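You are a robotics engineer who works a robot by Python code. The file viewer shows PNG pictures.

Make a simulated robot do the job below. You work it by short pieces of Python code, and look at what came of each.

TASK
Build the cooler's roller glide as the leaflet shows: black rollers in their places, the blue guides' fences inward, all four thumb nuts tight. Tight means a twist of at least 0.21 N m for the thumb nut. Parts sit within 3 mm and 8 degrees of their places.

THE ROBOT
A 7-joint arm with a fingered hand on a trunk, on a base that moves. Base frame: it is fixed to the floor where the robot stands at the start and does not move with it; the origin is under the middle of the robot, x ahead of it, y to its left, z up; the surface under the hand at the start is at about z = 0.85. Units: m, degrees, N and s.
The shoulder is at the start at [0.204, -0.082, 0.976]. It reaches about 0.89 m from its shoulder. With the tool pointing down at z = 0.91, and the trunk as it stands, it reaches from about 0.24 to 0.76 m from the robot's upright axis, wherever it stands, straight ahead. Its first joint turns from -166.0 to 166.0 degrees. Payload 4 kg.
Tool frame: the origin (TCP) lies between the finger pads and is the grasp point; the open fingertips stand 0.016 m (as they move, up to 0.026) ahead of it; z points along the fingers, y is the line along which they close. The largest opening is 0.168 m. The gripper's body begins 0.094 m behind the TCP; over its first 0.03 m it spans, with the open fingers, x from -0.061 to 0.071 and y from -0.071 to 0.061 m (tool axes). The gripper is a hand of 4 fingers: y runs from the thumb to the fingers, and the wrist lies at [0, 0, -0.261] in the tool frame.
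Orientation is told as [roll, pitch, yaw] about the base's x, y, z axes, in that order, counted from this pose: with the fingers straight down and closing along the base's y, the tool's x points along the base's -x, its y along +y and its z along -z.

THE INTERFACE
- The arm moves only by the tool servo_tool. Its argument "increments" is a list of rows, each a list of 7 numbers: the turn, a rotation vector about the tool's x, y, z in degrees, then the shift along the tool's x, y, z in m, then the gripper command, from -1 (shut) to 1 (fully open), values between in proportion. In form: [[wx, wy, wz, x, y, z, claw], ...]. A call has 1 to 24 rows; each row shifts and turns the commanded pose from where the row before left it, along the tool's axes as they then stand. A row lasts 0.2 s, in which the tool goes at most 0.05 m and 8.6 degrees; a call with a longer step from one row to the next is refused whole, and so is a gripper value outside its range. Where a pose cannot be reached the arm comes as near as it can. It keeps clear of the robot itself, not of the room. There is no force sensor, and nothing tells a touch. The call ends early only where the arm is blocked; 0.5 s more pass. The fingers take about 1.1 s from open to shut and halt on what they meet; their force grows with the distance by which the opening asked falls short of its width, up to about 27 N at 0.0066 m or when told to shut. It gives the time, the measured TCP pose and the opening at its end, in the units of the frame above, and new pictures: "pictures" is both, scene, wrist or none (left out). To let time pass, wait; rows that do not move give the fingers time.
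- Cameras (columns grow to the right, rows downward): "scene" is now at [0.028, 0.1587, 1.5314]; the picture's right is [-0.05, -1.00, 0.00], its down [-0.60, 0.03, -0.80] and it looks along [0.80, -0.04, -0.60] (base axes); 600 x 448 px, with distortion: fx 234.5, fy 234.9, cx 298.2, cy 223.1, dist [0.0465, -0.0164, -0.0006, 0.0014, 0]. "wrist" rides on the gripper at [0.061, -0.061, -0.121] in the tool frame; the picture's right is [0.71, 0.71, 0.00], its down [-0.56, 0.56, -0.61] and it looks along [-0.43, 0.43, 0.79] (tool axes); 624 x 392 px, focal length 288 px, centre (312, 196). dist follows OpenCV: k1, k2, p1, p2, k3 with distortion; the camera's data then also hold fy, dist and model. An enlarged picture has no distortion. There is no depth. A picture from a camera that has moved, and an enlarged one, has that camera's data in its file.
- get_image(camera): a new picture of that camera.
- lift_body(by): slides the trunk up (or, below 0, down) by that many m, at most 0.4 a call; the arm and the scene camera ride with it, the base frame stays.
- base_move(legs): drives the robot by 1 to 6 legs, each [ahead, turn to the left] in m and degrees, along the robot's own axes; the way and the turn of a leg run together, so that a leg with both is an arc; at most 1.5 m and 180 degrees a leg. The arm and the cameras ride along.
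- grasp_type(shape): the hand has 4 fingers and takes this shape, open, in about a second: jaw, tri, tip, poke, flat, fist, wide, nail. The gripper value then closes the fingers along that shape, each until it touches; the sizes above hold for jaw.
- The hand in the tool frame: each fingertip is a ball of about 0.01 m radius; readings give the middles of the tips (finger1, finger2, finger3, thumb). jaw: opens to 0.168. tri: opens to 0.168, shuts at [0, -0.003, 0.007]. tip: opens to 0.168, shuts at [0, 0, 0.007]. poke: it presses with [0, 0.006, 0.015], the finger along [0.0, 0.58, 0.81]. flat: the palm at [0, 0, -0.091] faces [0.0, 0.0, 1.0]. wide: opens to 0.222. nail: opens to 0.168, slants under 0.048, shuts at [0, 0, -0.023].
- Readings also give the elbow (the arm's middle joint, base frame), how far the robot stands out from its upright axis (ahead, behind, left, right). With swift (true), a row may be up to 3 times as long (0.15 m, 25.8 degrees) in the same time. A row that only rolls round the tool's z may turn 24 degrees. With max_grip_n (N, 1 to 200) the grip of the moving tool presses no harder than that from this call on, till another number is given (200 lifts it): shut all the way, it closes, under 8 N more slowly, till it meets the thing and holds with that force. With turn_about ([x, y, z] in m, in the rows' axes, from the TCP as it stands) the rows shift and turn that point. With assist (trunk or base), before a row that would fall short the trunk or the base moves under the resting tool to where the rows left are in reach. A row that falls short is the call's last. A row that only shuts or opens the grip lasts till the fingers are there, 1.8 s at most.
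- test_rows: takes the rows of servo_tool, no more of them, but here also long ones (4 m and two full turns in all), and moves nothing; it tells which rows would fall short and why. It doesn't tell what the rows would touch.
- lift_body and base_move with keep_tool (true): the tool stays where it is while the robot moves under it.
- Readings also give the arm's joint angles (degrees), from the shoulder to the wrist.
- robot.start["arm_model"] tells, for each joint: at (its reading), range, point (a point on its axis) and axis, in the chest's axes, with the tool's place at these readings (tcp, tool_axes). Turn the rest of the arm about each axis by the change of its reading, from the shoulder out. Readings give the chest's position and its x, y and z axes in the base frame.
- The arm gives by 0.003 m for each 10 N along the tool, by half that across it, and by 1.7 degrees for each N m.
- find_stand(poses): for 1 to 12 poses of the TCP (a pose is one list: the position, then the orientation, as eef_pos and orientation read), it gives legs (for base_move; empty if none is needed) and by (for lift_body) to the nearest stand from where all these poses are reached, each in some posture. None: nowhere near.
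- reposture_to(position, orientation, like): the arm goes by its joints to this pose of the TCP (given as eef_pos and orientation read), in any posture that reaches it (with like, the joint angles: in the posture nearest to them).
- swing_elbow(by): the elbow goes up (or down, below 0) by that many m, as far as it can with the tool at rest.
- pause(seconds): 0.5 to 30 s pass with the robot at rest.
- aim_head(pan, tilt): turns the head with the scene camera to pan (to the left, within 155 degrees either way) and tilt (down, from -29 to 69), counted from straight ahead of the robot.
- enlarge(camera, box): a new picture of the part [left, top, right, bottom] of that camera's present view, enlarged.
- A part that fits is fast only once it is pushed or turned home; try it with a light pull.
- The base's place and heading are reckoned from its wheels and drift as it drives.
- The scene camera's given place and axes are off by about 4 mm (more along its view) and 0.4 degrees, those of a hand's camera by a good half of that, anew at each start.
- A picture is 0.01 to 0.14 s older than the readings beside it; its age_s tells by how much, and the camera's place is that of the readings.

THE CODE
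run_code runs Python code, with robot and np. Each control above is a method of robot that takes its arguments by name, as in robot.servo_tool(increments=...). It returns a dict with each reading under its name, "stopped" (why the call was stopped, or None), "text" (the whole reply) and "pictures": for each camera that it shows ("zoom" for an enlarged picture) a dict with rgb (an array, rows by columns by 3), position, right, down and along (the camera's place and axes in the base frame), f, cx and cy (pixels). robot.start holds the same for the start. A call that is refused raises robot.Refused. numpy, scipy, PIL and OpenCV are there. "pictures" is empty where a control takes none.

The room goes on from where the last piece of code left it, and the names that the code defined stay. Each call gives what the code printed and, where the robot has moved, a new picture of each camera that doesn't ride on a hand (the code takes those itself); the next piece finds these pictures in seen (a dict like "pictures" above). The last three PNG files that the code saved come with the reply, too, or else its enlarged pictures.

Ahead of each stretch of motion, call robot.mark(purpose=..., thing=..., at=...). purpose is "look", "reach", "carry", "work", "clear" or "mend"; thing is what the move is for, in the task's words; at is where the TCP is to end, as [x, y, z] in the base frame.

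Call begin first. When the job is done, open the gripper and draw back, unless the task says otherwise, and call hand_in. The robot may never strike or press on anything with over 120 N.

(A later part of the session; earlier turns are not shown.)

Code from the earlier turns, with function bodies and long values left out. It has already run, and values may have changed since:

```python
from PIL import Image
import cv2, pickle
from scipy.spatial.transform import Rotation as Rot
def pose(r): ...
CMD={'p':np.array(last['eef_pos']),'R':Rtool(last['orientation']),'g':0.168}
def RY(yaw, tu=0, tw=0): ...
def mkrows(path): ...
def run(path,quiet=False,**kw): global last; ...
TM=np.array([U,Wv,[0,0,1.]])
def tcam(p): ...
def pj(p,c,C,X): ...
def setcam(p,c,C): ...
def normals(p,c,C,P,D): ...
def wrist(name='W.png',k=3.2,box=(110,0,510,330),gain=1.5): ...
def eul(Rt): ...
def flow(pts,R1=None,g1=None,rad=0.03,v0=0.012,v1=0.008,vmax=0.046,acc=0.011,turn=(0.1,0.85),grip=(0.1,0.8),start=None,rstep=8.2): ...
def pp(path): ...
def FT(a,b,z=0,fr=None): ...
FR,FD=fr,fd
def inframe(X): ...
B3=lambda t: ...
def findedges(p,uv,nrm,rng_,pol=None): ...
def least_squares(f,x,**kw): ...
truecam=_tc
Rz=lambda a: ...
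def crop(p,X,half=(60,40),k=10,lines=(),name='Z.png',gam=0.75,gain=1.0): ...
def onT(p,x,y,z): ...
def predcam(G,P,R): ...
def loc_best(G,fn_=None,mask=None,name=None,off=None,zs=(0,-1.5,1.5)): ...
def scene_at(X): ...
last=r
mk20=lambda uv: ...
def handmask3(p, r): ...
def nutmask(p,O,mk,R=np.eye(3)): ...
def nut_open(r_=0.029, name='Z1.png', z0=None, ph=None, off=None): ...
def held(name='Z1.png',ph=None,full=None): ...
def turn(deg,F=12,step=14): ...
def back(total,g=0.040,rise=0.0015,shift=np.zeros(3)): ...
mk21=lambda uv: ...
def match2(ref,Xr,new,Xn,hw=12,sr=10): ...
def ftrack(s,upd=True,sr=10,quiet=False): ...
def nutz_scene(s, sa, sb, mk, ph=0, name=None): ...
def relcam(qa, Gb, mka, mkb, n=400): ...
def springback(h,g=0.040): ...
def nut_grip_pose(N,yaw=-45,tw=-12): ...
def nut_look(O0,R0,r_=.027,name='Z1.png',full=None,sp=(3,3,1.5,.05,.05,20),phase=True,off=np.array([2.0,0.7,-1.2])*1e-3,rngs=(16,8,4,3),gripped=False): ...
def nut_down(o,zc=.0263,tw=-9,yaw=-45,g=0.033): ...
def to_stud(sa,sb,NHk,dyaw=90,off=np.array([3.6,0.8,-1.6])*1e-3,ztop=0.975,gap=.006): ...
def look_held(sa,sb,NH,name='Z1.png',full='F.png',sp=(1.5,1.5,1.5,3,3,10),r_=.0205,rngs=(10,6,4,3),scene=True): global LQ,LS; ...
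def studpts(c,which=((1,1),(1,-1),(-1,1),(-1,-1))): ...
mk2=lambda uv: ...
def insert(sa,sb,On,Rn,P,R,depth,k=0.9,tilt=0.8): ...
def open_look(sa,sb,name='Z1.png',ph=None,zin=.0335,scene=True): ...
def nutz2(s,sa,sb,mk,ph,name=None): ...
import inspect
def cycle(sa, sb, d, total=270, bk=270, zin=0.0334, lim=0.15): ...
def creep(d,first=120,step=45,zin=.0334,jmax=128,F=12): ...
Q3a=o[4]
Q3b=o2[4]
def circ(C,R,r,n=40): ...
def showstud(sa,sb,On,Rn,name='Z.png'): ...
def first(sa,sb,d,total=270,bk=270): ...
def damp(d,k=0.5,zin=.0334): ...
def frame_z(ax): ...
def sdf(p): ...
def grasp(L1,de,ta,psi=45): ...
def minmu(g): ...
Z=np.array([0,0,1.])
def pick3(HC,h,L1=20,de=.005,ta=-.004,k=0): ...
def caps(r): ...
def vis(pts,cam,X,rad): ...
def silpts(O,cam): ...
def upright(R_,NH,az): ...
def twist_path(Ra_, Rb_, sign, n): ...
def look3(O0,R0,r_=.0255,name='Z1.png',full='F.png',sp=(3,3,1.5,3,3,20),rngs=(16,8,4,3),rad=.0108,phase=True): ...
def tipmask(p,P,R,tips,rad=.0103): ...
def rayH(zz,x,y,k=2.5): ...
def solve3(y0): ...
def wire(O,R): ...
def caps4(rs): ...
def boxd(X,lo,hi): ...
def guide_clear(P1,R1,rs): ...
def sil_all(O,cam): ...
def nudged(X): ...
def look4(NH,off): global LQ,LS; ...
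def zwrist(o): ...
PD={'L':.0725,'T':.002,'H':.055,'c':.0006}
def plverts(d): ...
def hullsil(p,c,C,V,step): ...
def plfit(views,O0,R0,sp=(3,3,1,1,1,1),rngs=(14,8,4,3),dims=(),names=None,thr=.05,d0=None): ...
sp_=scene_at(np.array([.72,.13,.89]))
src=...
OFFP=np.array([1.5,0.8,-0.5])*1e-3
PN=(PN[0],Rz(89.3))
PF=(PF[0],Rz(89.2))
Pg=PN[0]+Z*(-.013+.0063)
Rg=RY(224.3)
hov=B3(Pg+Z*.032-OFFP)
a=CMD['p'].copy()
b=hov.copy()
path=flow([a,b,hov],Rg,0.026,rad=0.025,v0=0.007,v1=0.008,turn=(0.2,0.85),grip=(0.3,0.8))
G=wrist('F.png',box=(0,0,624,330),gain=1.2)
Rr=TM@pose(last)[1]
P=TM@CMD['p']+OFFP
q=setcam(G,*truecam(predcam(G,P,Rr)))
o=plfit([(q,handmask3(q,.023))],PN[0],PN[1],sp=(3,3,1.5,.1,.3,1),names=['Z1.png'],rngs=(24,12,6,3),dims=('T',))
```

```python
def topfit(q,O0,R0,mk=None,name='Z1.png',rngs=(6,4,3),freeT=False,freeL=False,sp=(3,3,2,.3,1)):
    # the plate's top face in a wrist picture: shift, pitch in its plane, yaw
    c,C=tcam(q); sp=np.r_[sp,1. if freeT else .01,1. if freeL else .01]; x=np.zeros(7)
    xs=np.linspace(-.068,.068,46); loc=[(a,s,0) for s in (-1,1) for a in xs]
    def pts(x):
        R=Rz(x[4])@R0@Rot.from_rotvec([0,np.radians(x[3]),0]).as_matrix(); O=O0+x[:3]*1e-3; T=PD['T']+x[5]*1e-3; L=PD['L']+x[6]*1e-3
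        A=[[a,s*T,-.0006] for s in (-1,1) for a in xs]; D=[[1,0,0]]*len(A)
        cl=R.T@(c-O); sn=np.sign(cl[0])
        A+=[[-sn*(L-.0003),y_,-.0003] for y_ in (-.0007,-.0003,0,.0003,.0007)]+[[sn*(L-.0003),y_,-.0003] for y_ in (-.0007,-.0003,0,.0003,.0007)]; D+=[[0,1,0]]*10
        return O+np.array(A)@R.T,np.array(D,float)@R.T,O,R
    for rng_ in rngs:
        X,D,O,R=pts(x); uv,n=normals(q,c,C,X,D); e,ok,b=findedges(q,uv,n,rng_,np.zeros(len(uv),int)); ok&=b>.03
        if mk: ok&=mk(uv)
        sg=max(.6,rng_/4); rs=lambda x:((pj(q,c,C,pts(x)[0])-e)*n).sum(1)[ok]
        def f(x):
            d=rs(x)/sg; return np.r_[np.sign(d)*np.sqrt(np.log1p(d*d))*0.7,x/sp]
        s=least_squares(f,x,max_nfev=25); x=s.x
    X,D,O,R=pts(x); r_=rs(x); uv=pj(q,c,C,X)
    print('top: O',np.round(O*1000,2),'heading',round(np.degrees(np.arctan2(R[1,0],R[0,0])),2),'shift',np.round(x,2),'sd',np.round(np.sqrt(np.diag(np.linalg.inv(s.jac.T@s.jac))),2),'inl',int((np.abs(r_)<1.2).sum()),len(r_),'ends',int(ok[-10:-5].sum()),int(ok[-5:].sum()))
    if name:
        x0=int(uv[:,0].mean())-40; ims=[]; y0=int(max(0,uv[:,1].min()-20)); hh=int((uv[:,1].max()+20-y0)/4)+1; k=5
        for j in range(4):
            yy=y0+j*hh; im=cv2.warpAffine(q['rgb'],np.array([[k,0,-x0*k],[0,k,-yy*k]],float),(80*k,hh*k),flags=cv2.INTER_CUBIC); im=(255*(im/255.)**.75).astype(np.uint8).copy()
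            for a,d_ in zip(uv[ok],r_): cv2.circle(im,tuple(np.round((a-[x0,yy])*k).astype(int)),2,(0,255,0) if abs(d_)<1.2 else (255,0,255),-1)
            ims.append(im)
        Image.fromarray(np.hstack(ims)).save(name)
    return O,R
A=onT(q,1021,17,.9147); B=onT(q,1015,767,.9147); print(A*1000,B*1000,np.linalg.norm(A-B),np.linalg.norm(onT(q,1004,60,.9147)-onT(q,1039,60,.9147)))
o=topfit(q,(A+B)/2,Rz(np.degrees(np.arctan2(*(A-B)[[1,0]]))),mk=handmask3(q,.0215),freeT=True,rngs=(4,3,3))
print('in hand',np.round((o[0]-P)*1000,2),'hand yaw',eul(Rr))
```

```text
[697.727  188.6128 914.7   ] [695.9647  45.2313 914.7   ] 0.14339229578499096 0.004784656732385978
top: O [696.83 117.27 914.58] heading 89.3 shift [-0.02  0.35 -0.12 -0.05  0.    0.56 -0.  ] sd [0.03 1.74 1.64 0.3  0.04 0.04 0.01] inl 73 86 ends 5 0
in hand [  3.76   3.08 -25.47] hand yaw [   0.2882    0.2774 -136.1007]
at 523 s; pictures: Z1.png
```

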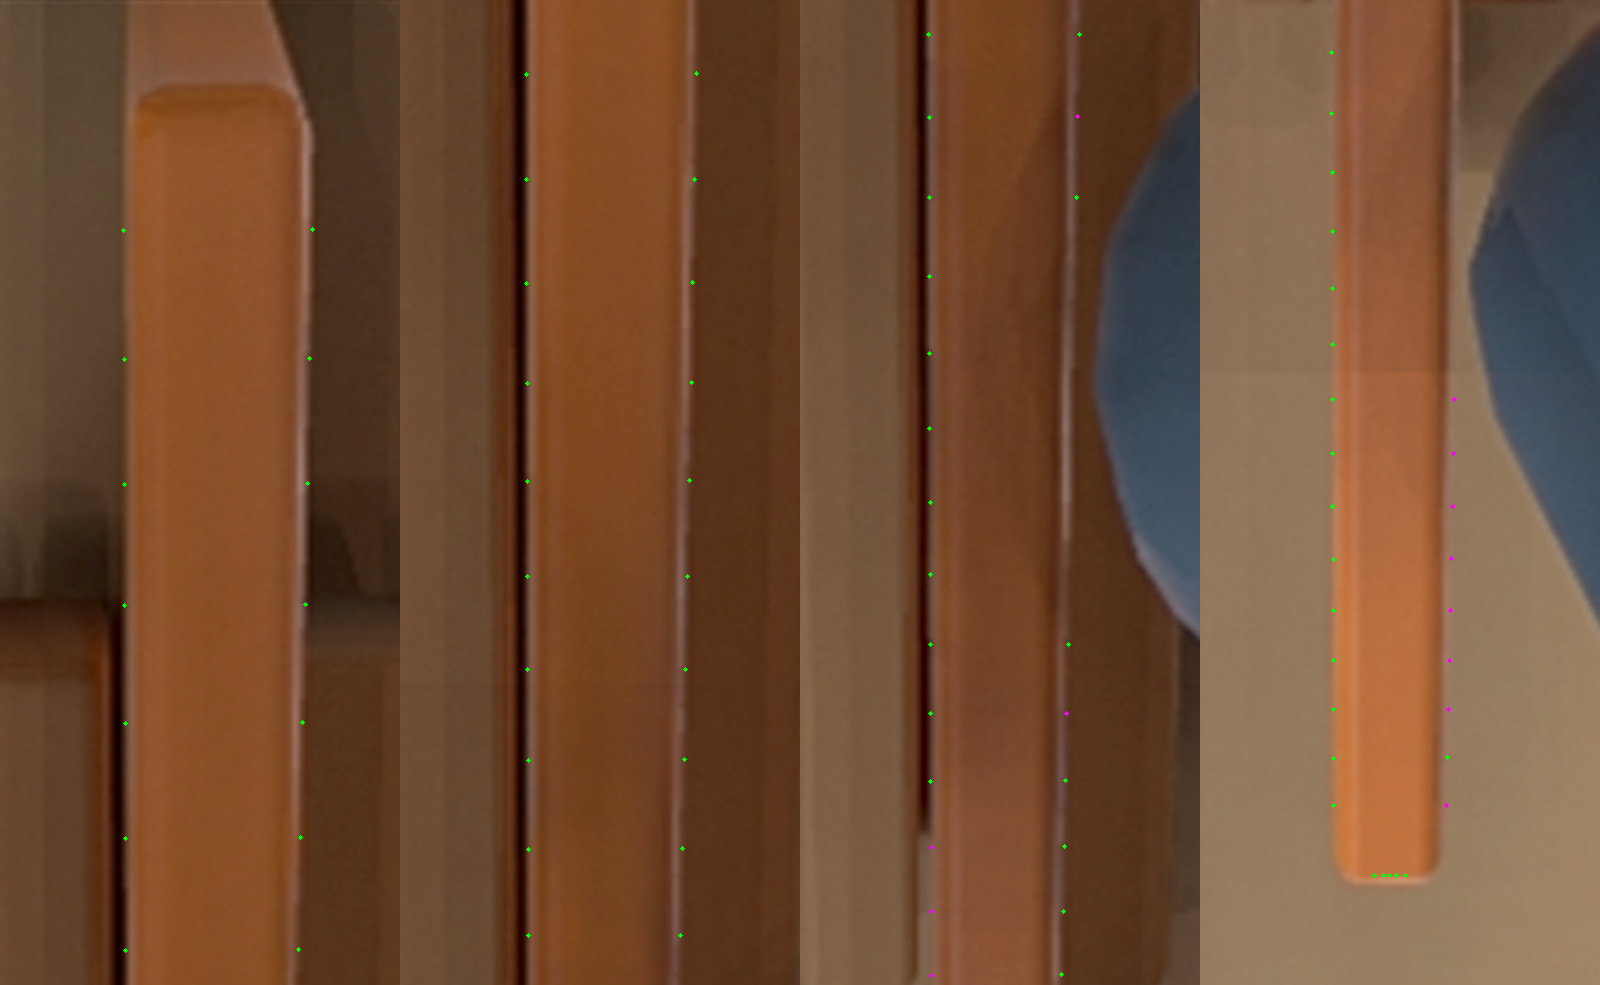

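```python
PD.update(T=.0025,c=.0007,H=.055)
src=inspect.getsource(topfit).replace("A+=[[-sn*(L-.0003),y_,-.0003] for y_ in (-.0007,-.0003,0,.0003,.0007)]+[[sn*(L-.0003),y_,-.0003]","A+=[[-sn*(L-.0003),y_,-.0003] for y_ in (-.0007,-.0003,0,.0003,.0007)]+[[sn*L,y_,-.001]").replace("[[a,s*T,-.0006]","[[a,s*T,-.001]").replace("ok&=b>.03","ok&=b>.015")
TOPSRC=src; exec(src)
o=topfit(q,o[0],o[1],mk=handmask3(q,.0215),rngs=(8,4,3),name=None); dl=o[0]-P-np.array([0,0,.0067]); print(dl*1000)
p0=CMD['p'].copy(); lat=B3(np.r_[dl[:2]*[.95,1],0]); R1=Rz(.35)@CMD['R']
path=[(p0+lat*min(1,k*.55)+[0,0,f_*dl[2]],R1,0.026) for k,f_ in enumerate((.06,.2,.42,.66,.85,.96,1),1)]
r=run(path)
G=wrist('F.png',box=(0,0,624,330),gain=1.2); Rr=TM@pose(last)[1]; P=TM@CMD['p']+OFFP; q=setcam(G,*truecam(predcam(G,P,Rr)))
o2=topfit(q,o[0],o[1],mk=handmask3(q,.0215),rngs=(14,8,4,3)); print('in hand',np.round((o2[0]-P)*1000,2),eul(Rr))
```

```text
top: O [696.81 119.08 916.49] heading 89.28 shift [-0.02  1.8   1.92 -0.1  -0.02  0.   -0.  ] sd [0.03 1.27 1.14 0.29 0.04 0.01 0.01] inl 79 86 ends 5 0
[  3.7488   4.8867 -30.2548]
t 524.8 uwz [693.5 119.5 912. ] rot(u,w,z) [   0.29    0.28 -135.7 ] err mm [-1.7  1.2  1.7] deg [ 0.29  0.28 -0.35] open 0.0273 stop None
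   q [56.1, -52.3, 28.3, 88.7, -0.6, 63.3, 43.6] tips [[0.0225, 0.0, 0.0069], [-0.0006, 0.0232, 0.0059], [-0.0216, -0.0001, 0.0061], [0.0004, -0.0226, 0.0058]] chest z 1.0567
top: O [696.23 120.31 917.23] heading 89.31 shift [-0.58  1.23  0.74  0.28  0.03 -0.01  0.  ] sd [0.03 0.08 0.39 0.26 0.04 0.01 0.01] inl 78 101 ends 5 5
in hand [-0.39  1.23  7.44] [   0.2863    0.2794 -135.7007]
at 525 s; pictures: scene, F.png, Z1.png
```

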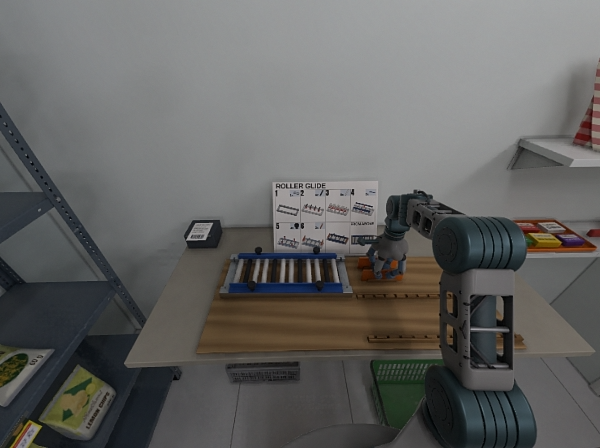

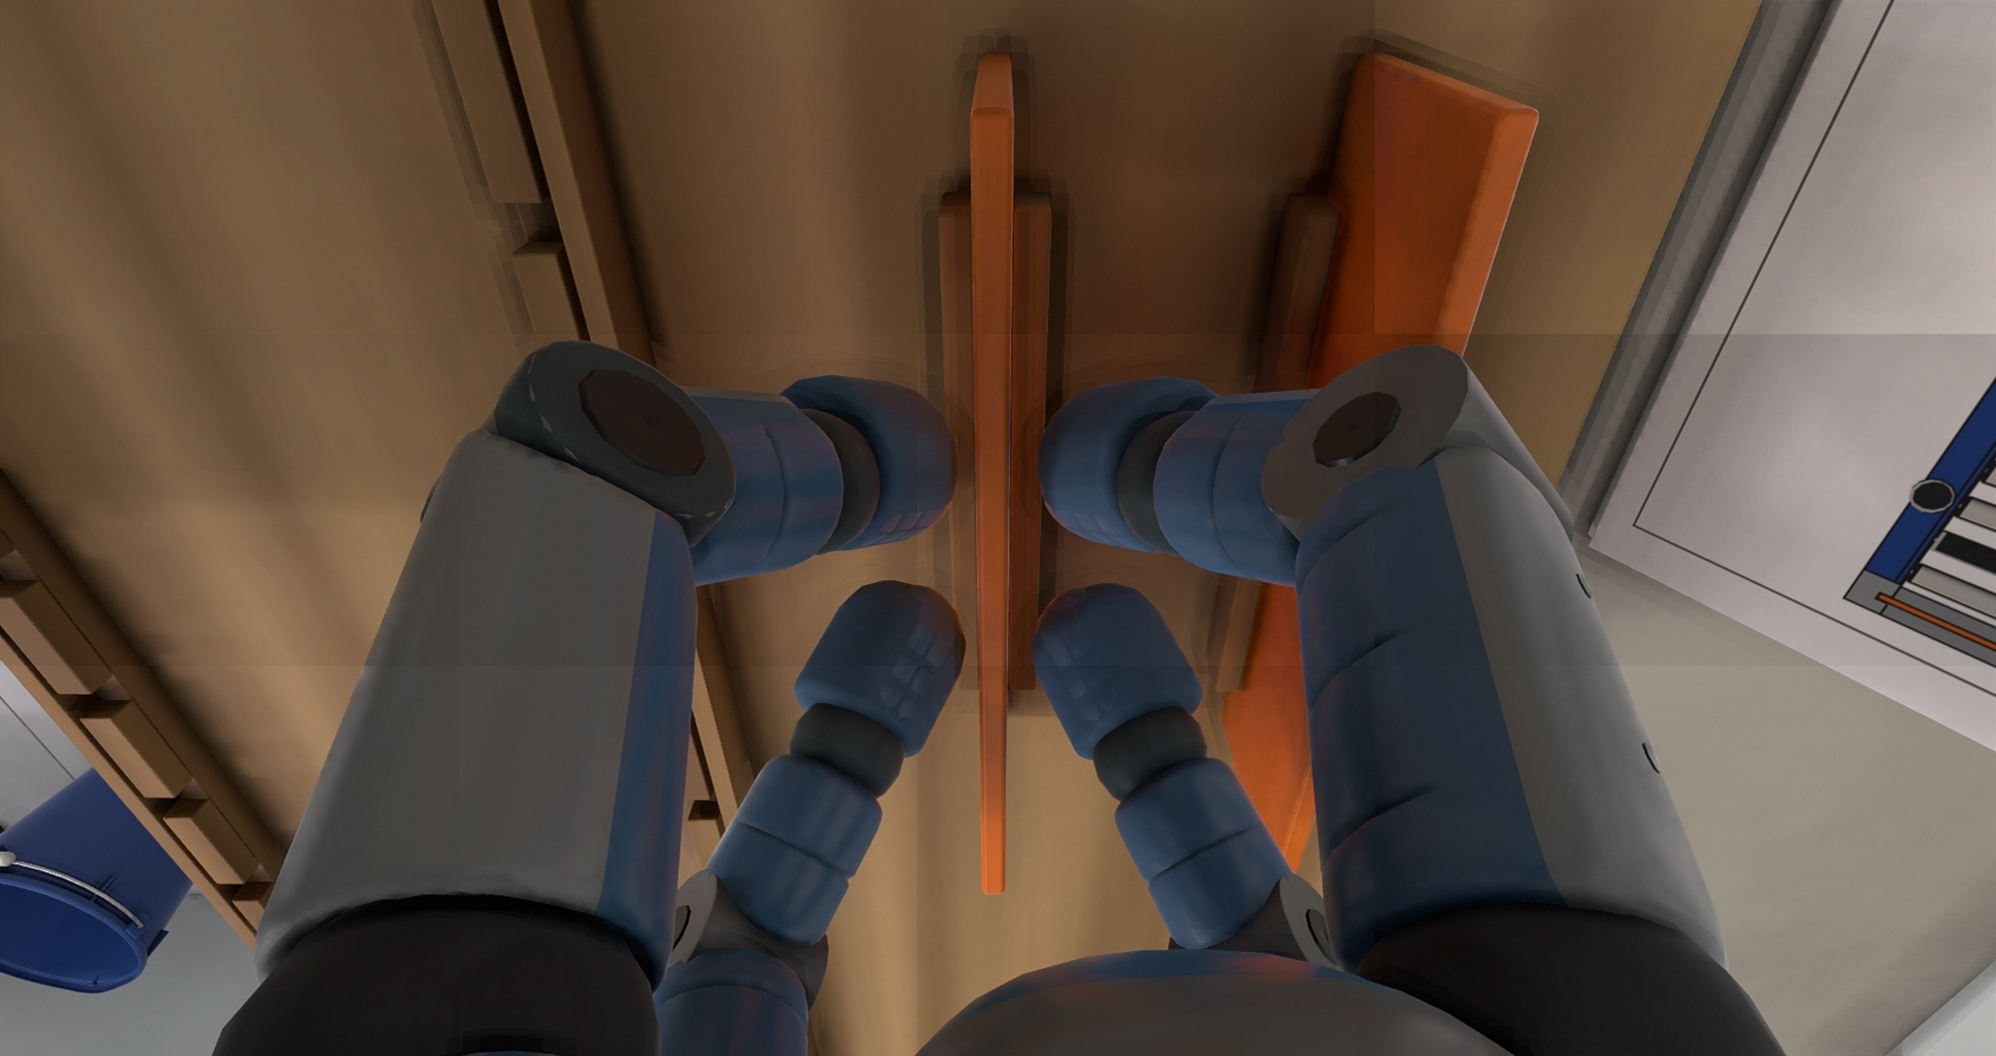

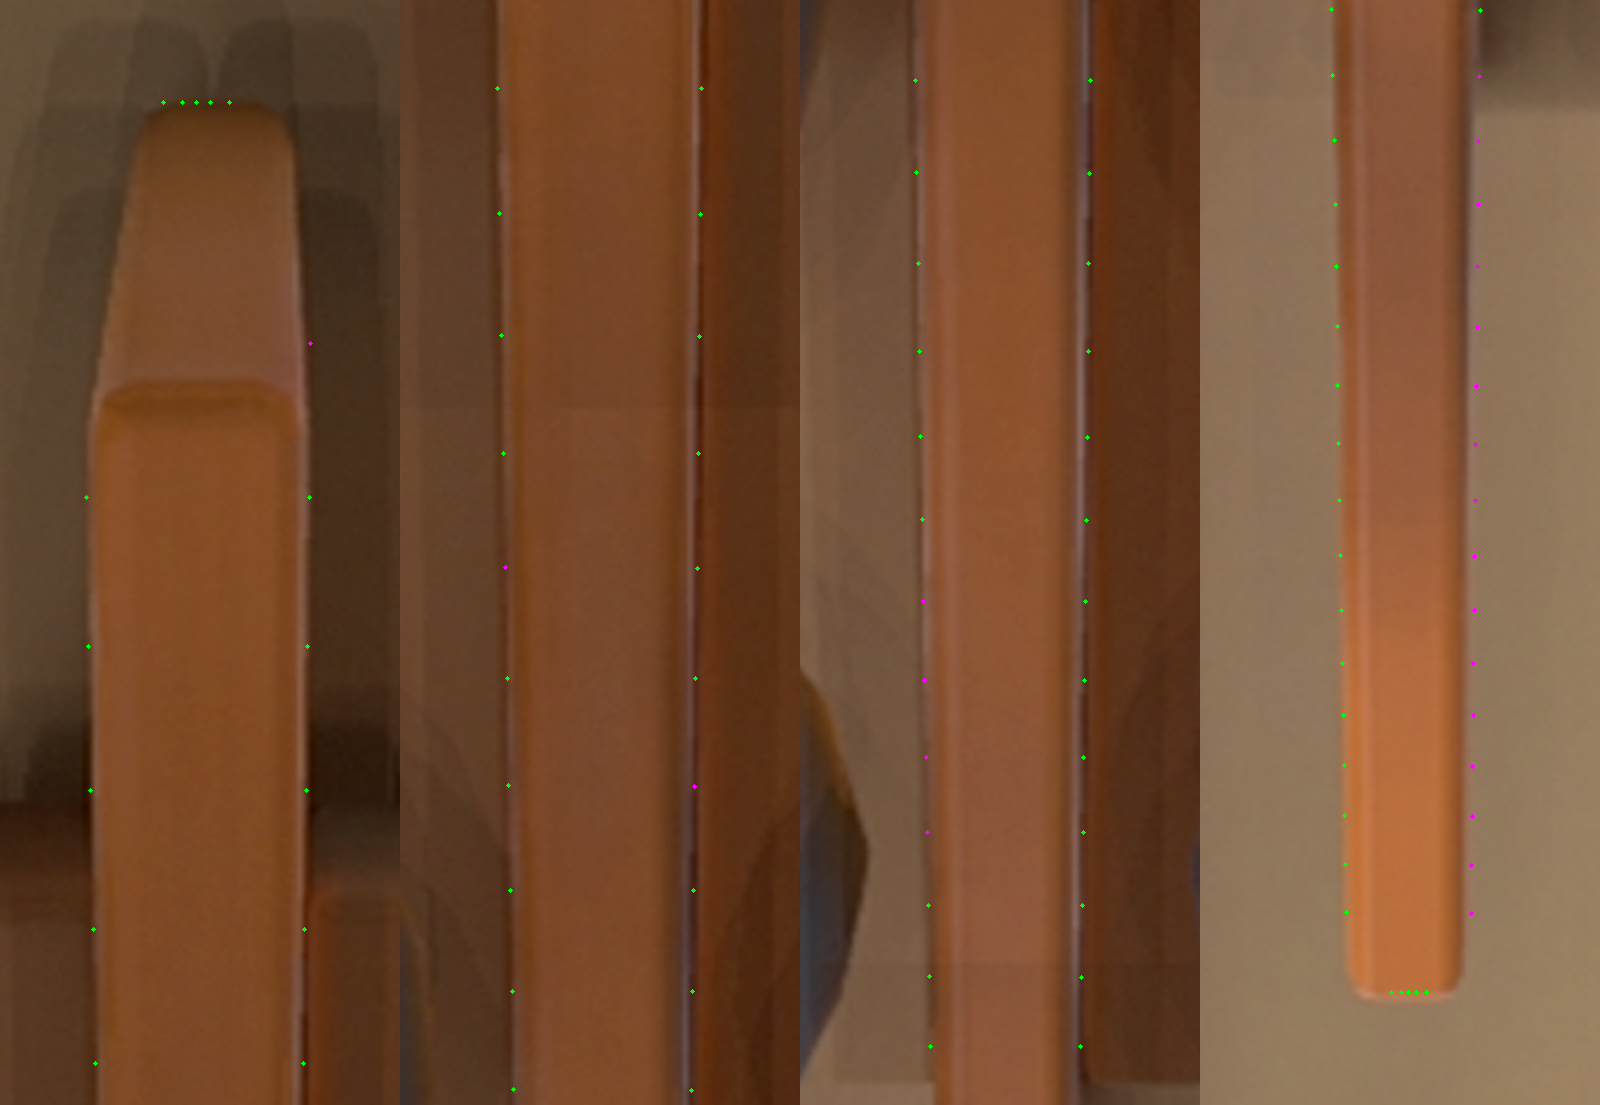

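```python
def plate_edges(cl,d):
    # edge points seen by a camera that looks along the plate; cl: camera in the plate's axes
    L,T,H=d['L'],d['T'],d['H']; sn=np.sign(cl[0]); ys=(-.0009,-.0004,0,.0004,.0009)
    A=[[a,s*T,-.001] for s in (-1,1) for a in np.linspace(-.068,.068,46)]; D=[[1,0,0]]*len(A); tag=[0]*len(A)
    A+=[[-sn*(L-.0003),y_,-.0003] for y_ in ys]; D+=[[0,1,0]]*5; tag+=[1]*5
    A+=[[sn*L,y_,-.001] for y_ in ys]; D+=[[0,1,0]]*5; tag+=[2]*5
    A+=[[sn*L,y_,-H+.001] for y_ in ys]; D+=[[0,1,0]]*5; tag+=[3]*5
    A+=[[sn*(L-.0008),s*T,-z_] for s in (-1,1) for z_ in np.linspace(.008,H-.006,8)]; D+=[[0,0,1]]*16; tag+=[4]*16
    return np.array(A),np.array(D,float),np.array(tag)
def topfit(q,O0,R0,mk=None,name='Z1.png',rngs=(6,4,3),sp=(3,3,2,1.5,1,1),dims=()):
    c,C=tcam(q); sp=np.r_[sp,[.7]*len(dims)]; x=np.zeros(len(sp))
    def pts(x):
        R=R0@Rot.from_rotvec(np.radians(x[3:6])).as_matrix(); O=O0+x[:3]*1e-3; d=dict(PD)
        for i,k in enumerate(dims): d[k]+=x[6+i]*1e-3
        A,D,tag=plate_edges(R0.T@(c-O0),d); return O+A@R.T,D@R.T,O,R,tag
    for rng_ in rngs:
        X,D,O,R,tag=pts(x); uv,n=normals(q,c,C,X,D); e,ok,b=findedges(q,uv,n,rng_,np.zeros(len(uv),int)); ok&=b>.012
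        if mk: ok&=mk(uv)
        sg=max(.6,rng_/4); rs=lambda x:((pj(q,c,C,pts(x)[0])-e)*n).sum(1)[ok]
        def f(x):
            d=rs(x)/sg; return np.r_[np.sign(d)*np.sqrt(np.log1p(d*d))*0.7,x/sp]
        s=least_squares(f,x,max_nfev=25); x=s.x
    X,D,O,R,tag=pts(x); r_=rs(x); uv=pj(q,c,C,X)
    print('top: O',np.round(O*1000,2),'heading',round(np.degrees(np.arctan2(R[1,0],R[0,0])),2),'up',np.round(R[:,2],4),'shift',np.round(x,2),'sd',np.round(np.sqrt(np.diag(np.linalg.inv(s.jac.T@s.jac))),2),'inl',[(int((np.abs(r_[tag[ok]==t])<1.2).sum()),int((tag[ok]==t).sum())) for t in range(5)])
    if name:
        x0=int(uv[:,0].mean())-40; ims=[]; y0=int(max(0,uv[:,1].min()-20)); hh=int((uv[:,1].max()+20-y0)/4)+1; k=4
        for j in range(4):
            yy=y0+j*hh; im=cv2.warpAffine(q['rgb'],np.array([[k,0,-x0*k],[0,k,-yy*k]],float),(80*k,hh*k),flags=cv2.INTER_CUBIC); im=(255*(im/255.)**.75).astype(np.uint8).copy()
            for a,d_ in zip(uv[ok],r_): cv2.circle(im,tuple(np.round((a-[x0,yy])*k).astype(int)),2,(0,255,0) if abs(d_)<1.2 else (255,0,255),-1)
            ims.append(im)
        Image.fromarray(np.hstack(ims)).save(name)
    return O,R
for z_ in (.913,.9147,.916):
    A=onT(q,992,108,z_-.001); B=onT(q,994,892,z_-.0003); Cb=onT(q,995,54,z_-.054); print(z_,np.round(A*1000,1),np.round(B*1000,1),np.round(Cb*1000,1),round(np.linalg.norm(A-B)*1000,1))
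A=onT(q,992,108,.9127); B=onT(q,994,892,.9134); O_=(A+B)/2; O_[2]=.9137
o2=topfit(q,O_,Rz(89.3),mk=handmask3(q,.0215),rngs=(5,4,3),dims=('T',)); print('in hand',np.round((o2[0]-P)*1000,2))
```

```text
0.913 [697.1 186.9 912. ] [695.3  42.2 912.7] [697.  186.8 859. ] 144.7
0.9147 [697.1 187.1 913.7] [695.4  44.5 914.4] [697.  186.9 860.7] 142.6
0.916 [697.1 187.3 915. ] [695.4  46.3 915.7] [697.1 187.1 862. ] 141.0
top: O [696.11 114.59 913.44] heading 89.28 up [-0.0004 -0.0025  1.    ] shift [-0.09 -0.49 -0.26 -0.02 -0.15 -0.02  0.  ] sd [0.03 0.05 0.16 0.11 0.08 0.03 0.02] inl [(75, 92), (5, 5), (5, 5), (5, 5), (16, 16)]
in hand [-0.51 -4.48  3.65]
at 525 s; pictures: Z1.png
```

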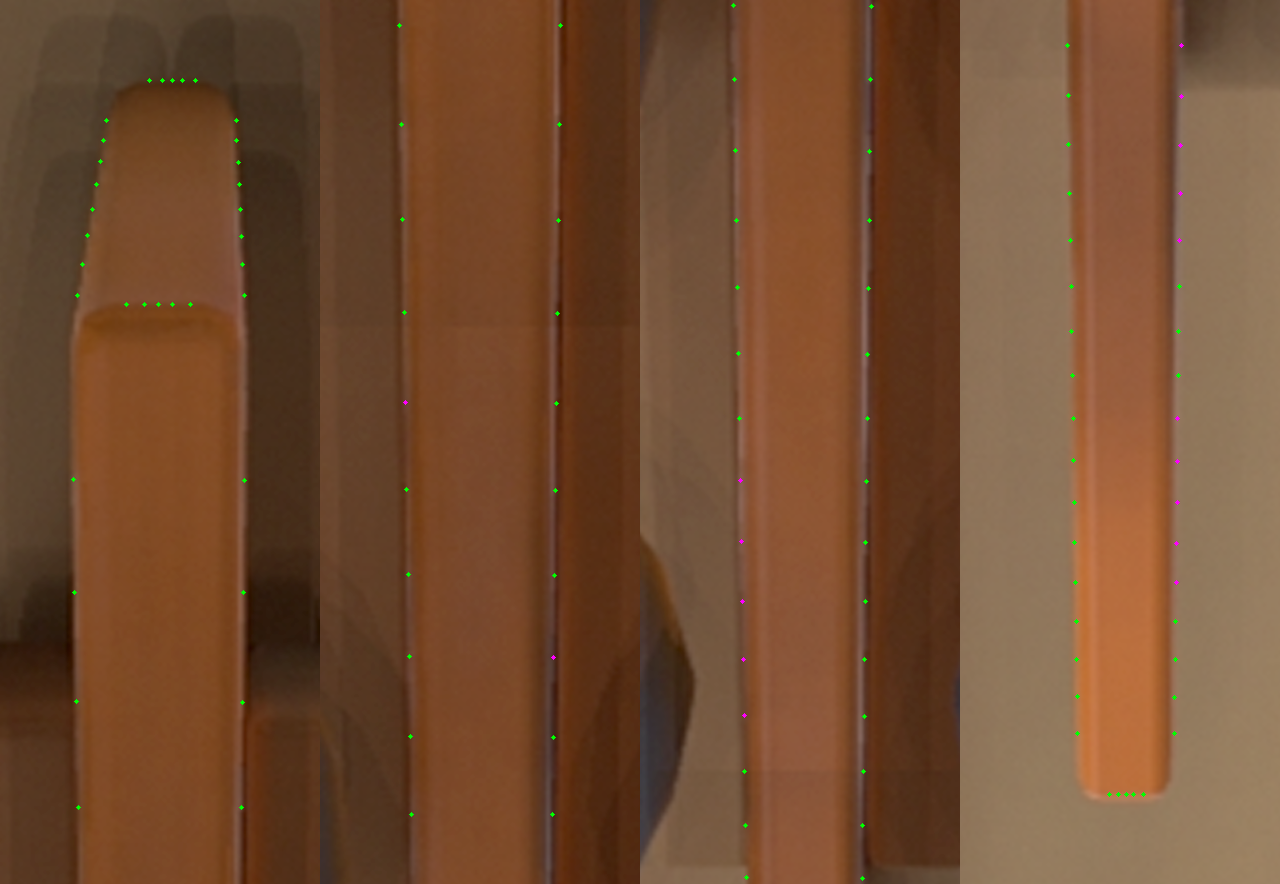

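```python
p0=CMD['p'].copy(); dl=B3(np.array([-0.45,-4.4,-3.0])*1e-3)
r=run([(p0+dl*.5,CMD['R'],0.026),(p0+dl,CMD['R'],0.026),(p0+dl,CMD['R'],0.0)],max_grip_n=20)
def plook(O,R,off,r_=.0125,name='Z1.png',full=None,rngs=(8,5,3)):
    G=wrist(full,box=(0,0,624,330),gain=1.2); Rr=TM@pose(last)[1]; P=TM@CMD['p']+off; q=setcam(G,*truecam(predcam(G,P,Rr)))
    O,R=topfit(q,O,R,mk=handmask3(q,r_),rngs=rngs,name=name); print('from TCP',np.round((O-P)*1000,2),'hand',np.round(eul(Rr),2))
    return O,R,P,Rr,G
o3=plook(o2[0],o2[1],OFFP,r_=.015,full='F.png')
```

```text
t 526.6 uwz [693.8 115.3 908.2] rot(u,w,z) [   0.29    0.28 -135.7 ] err mm [-0.9  1.4  0.9] deg [ 0.29  0.28 -0.35] open 0.0099 stop None
   q [56.5, -52.0, 28.5, 88.9, -0.6, 62.9, 42.9] tips [[0.0143, -0.0003, 0.0062], [0.0003, 0.014, 0.0054], [-0.014, 0.0001, 0.0063], [-0.0003, -0.0147, 0.0061]] chest z 1.0567
top: O [696.48 115.13 912.83] heading 89.67 up [-0.0069 -0.004   1.    ] shift [ 0.38  0.53 -0.61 -0.37 -0.09  0.38] sd [0.03 0.04 0.16 0.11 0.07 0.04] inl [(61, 67), (5, 5), (5, 5), (5, 5), (16, 16)]
from TCP [0.31 0.45 6.04] hand [   0.29    0.28 -135.7 ]
at 527 s; pictures: scene, F.png, Z1.png
```

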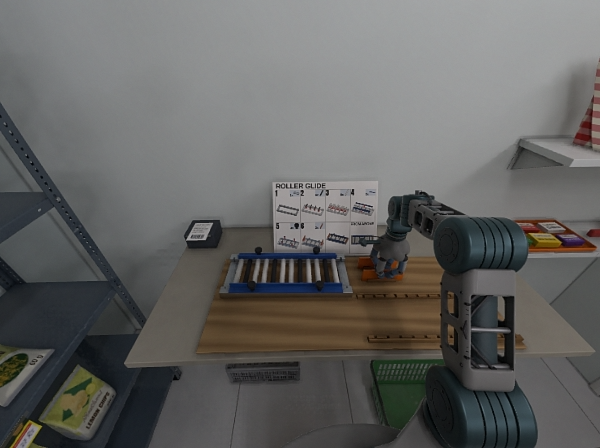

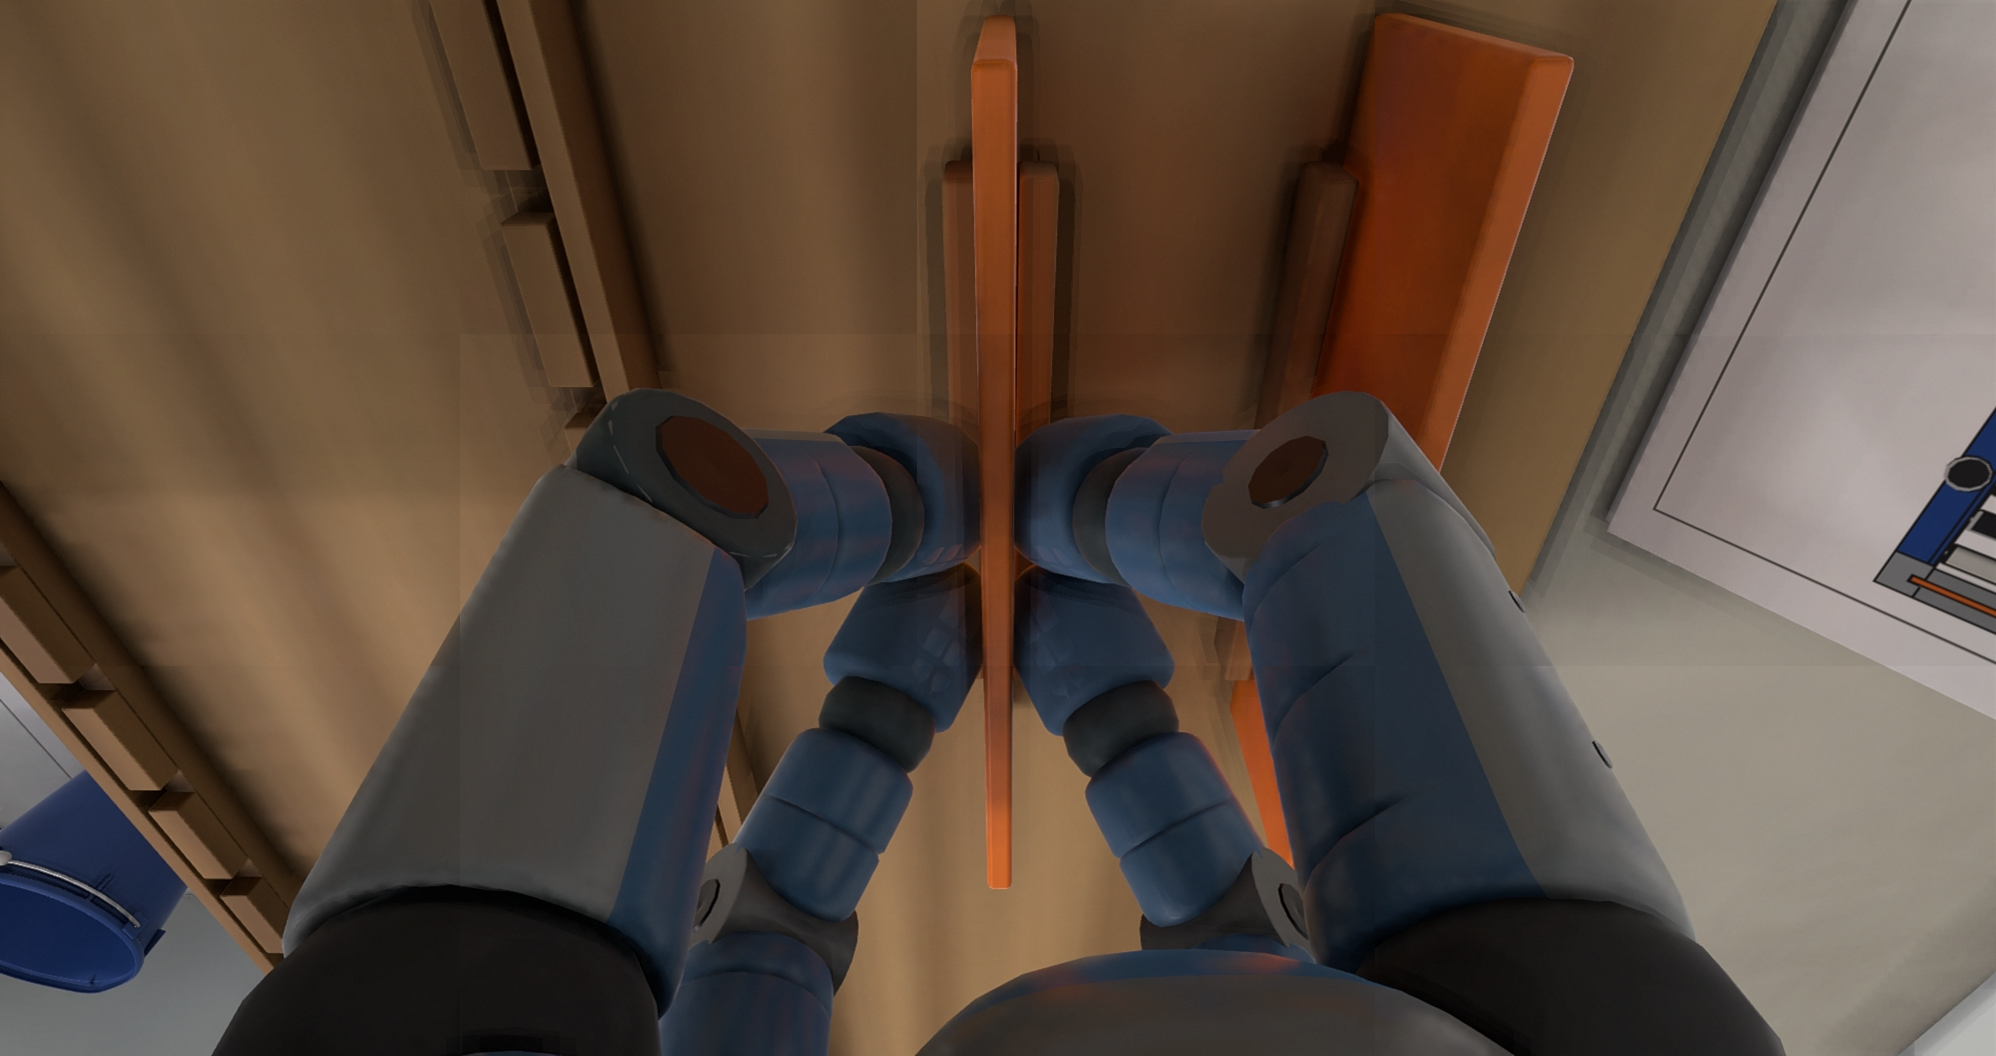

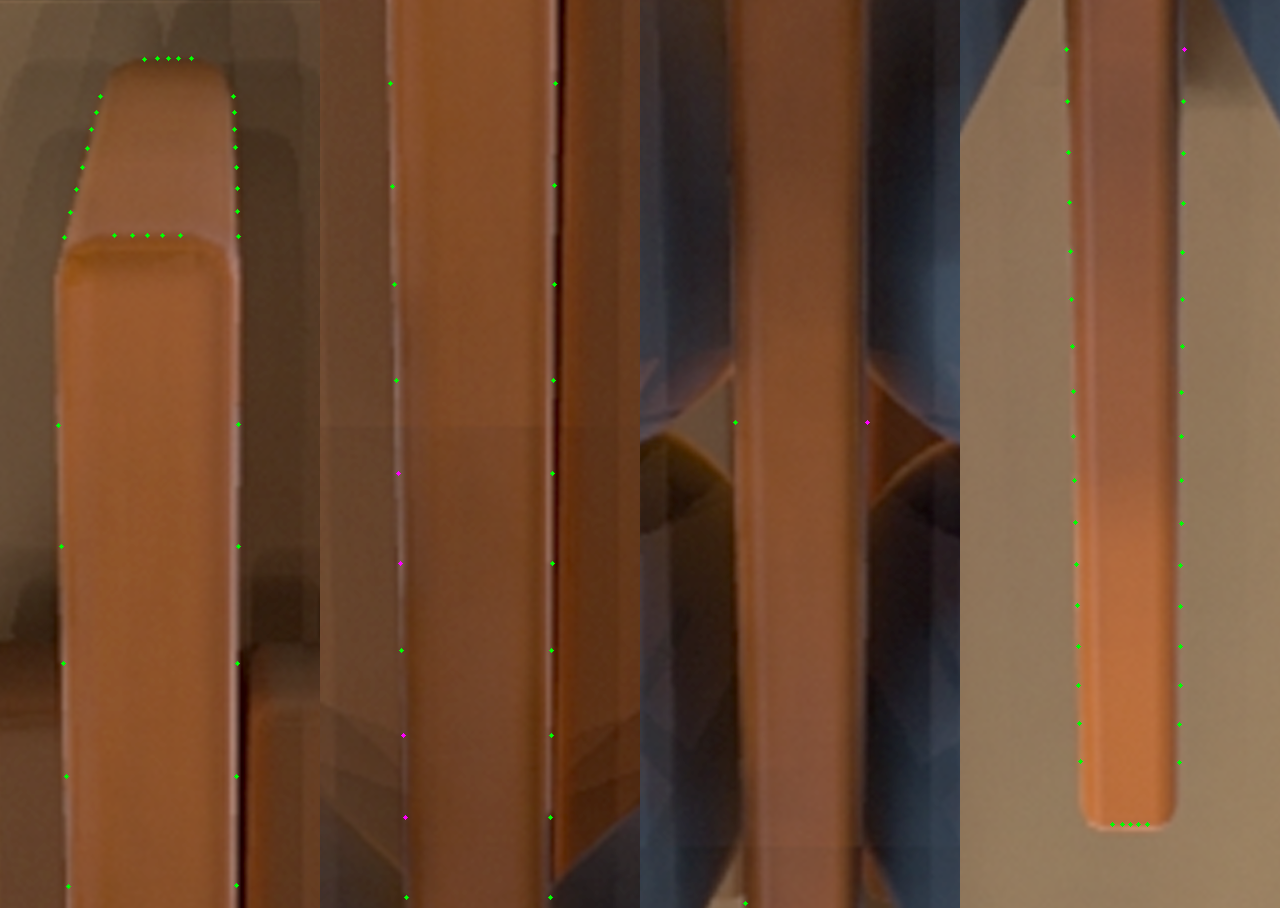

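```python
PH1=(o3[3].T@(o3[0]-o3[2]),o3[3].T@o3[1])
sl=nudged(FT(0,.207,0))
def slotlines(sb,b0=.2073,hw=.003,a0=.0655,a1=.0737):
    L=[]
    for sa in (1,-1):
        L.append(([FT(sa*a0,sb*b0-hw),FT(sa*a1,sb*b0-hw),FT(sa*a1,sb*b0+hw),FT(sa*a0,sb*b0+hw)],(255,0,0)))
        L.append(([FT(sa*.0924,sb*.20),FT(sa*.0924,sb*.2221),FT(sa*a0,sb*.2221)],(0,255,0)))
    return L
a=crop(sl,FT(.072,.209,-.004),half=(35,35),k=12,lines=slotlines(1),name=None); b=crop(sl,FT(-.075,.209,0),half=(35,35),k=12,lines=slotlines(1),name=None)
Image.fromarray(np.hstack([a,b])).save('Z1.png')
```

```text
(0.07, 0.2095, 0) [-0.59  0.43] 0.99
(-0.07, 0.2095, 0) [-0.43  0.54] 0.96
(0.088, 0.217, 0) [-1.07  0.73] 0.96
(-0.088, 0.217, 0) [-0.34  0.15] 0.97
at 527 s; pictures: Z1.png
```

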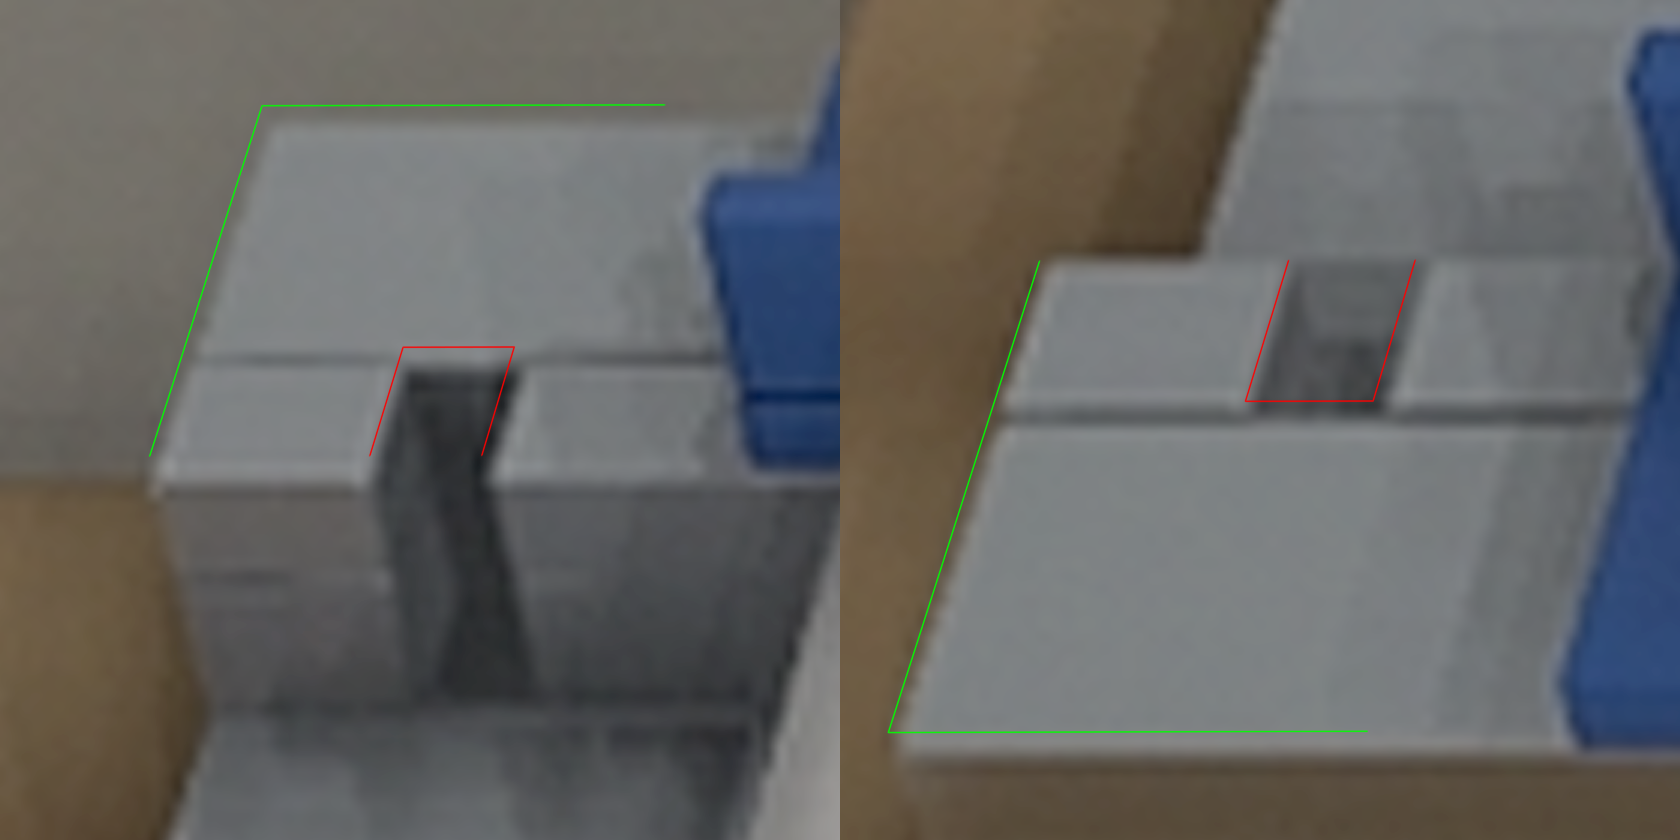

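```python
SB=.2068
def to_slot(sb,PH,head,off,gap=.008):
    Rp_=Rz(np.degrees(FR[2])+head); Rt=Rp_@PH[1].T; Pd=FT(0,sb*SB,gap+PD['H'])-Rt@PH[0]; tgt=B3(Pd-off)
    robot.mark(purpose='carry',thing='orange end plate',at=[float(x) for x in B3(Pd-Z*(gap+.0175))])
    p0=CMD['p'].copy(); pre=[(p0+[0,0,z_],CMD['R'],0.0) for z_ in (.002,.007,.015)]
    a=p0.copy(); a[2]=.990; b=tgt.copy(); b[2]=.990
    path=flow([a,b,tgt],TM.T@Rt,0.0,rad=0.012,v0=0.014,v1=0.006,turn=(0.2,0.85),start=pre[-1])
    return pre+path
OFFL=np.array([3.0,1.0,0.0])*1e-3
path=to_slot(1,PH1,180,OFFL); pp(path); print(np.round([eul(TM@p[1])[2] for p in path]))
print(robot.test_rows(increments=mkrows(path[-24:]))['text'][:200])
```

```text
22 rows
[[695. 695. 695. 695. 695. 695. 697. 700. 702. 704. 707. 709. 711. 714. 716. 718. 721. 722. 724. 724. 724. 724.]
 [114. 114. 114. 114. 114. 121. 164. 208. 252. 296. 340. 385. 429. 473. 517. 562. 603. 637. 661. 662. 662. 662.]
 [909. 914. 922. 935. 959. 989. 990. 990. 990. 990. 990. 990. 990. 990. 990. 990. 990. 990. 983. 962. 949. 944.]]
[-135. -135. -135. -135. -135. -135. -134. -127. -120. -112. -105.  -98.  -91.  -84.  -77.  -70.  -62.  -55.  -48.  -47.  -47.  -47.]
every row is in reach
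fingertips at the last pose, as now bent (base frame): [[0.813, 0.552, 0.939], [0.833, 0.548, 0.939], [0.829, 0.529, 0.939], [0.81, 0.533, 0.939]]
at 527 s; pictures: scene
```

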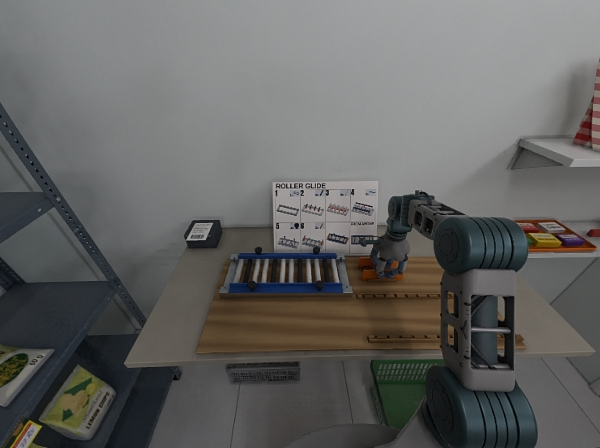

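```python
r=run(path,max_grip_n=20)
def slot_look(sb,PH,off,full='F.png',name='Z1.png',rngs=(10,6,3),zs=(0,-1.5,1.5)):
    global LQ,LS
    G=wrist(None,box=(0,0,624,330)); P0,R0=TM@CMD['p']+off,TM@pose(last)[1]; q0=predcam(G,P0,R0); hm=handmask3(G,.015)
    uv=pj(q0,*truecam(q0),P0+R0@PH[0]+plverts(dict(PD,T=.0036,L=.0735))@(R0@PH[1]).T); h=cv2.convexHull(uv.astype(np.float32))
    mk=lambda Q:hm(Q)&np.array([cv2.pointPolygonTest(h,(float(a),float(b)),False)<0 for a,b in Q],bool)
    q,P,R=loc_best(G,mask=mk,name=full,off=off,zs=zs); LQ=q
    O,Rp_=topfit(q,P+R@PH[0],R@PH[1],mk=hm,rngs=rngs,name=name)
    for sx in (1,-1): print(' bottom corner in frame axes',np.round(inframe(O+Rp_@np.array([sx*PD['L'],0,-PD['H']]))*1000,2))
    print(' top middle',np.round(inframe(O)*1000,2),'in hand',np.round(R.T@(O-P)*1000,2))
    return O,Rp_,P,R
O,Rp_,P,R=slot_look(1,PH1,OFFL)
```

```text
t 531.8 uwz [728.1 661.5 943.8] rot(u,w,z) [ -0.49   0.09 -47.5 ] err mm [ 4.4 -0.2  0.3] deg [ 0.18  0.01 -0.53] open 0.0118 stop None
   q [-18.8, -16.7, 57.0, 32.6, -23.3, 90.8, 17.4] tips [[0.0115, 0.0003, 0.0062], [-0.0002, 0.0117, 0.0052], [-0.0123, -0.0005, 0.0046], [0.0002, -0.0118, 0.0048]] chest z 1.0555
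locate: corr [ 1.09 -0.87 -0.43  2.03 -1.07  4.15] inl 102 / 141  TCP [727.95 662.5  944.69] rot [ -0.38   0.03 -47.26]  -cmd [4.24 0.73 1.15]
top: O [727.76 663.04 952.32] heading 178.02 up [-0.0048  0.013   0.9999] shift [ 0.29  0.21  1.59  1.03  0.26 -0.08] sd [0.04 0.03 0.16 0.13 0.08 0.04] inl [(34, 66), (5, 5), (5, 5), (5, 5), (16, 16)]
 bottom corner in frame axes [-70.69 206.53  10.37]
 bottom corner in frame axes [ 74.31 205.58  11.12]
 top middle [  1.53 206.76  65.74] in hand [ 0.49  0.2  -7.63]
at 532 s; pictures: scene, F.png, Z1.png
```

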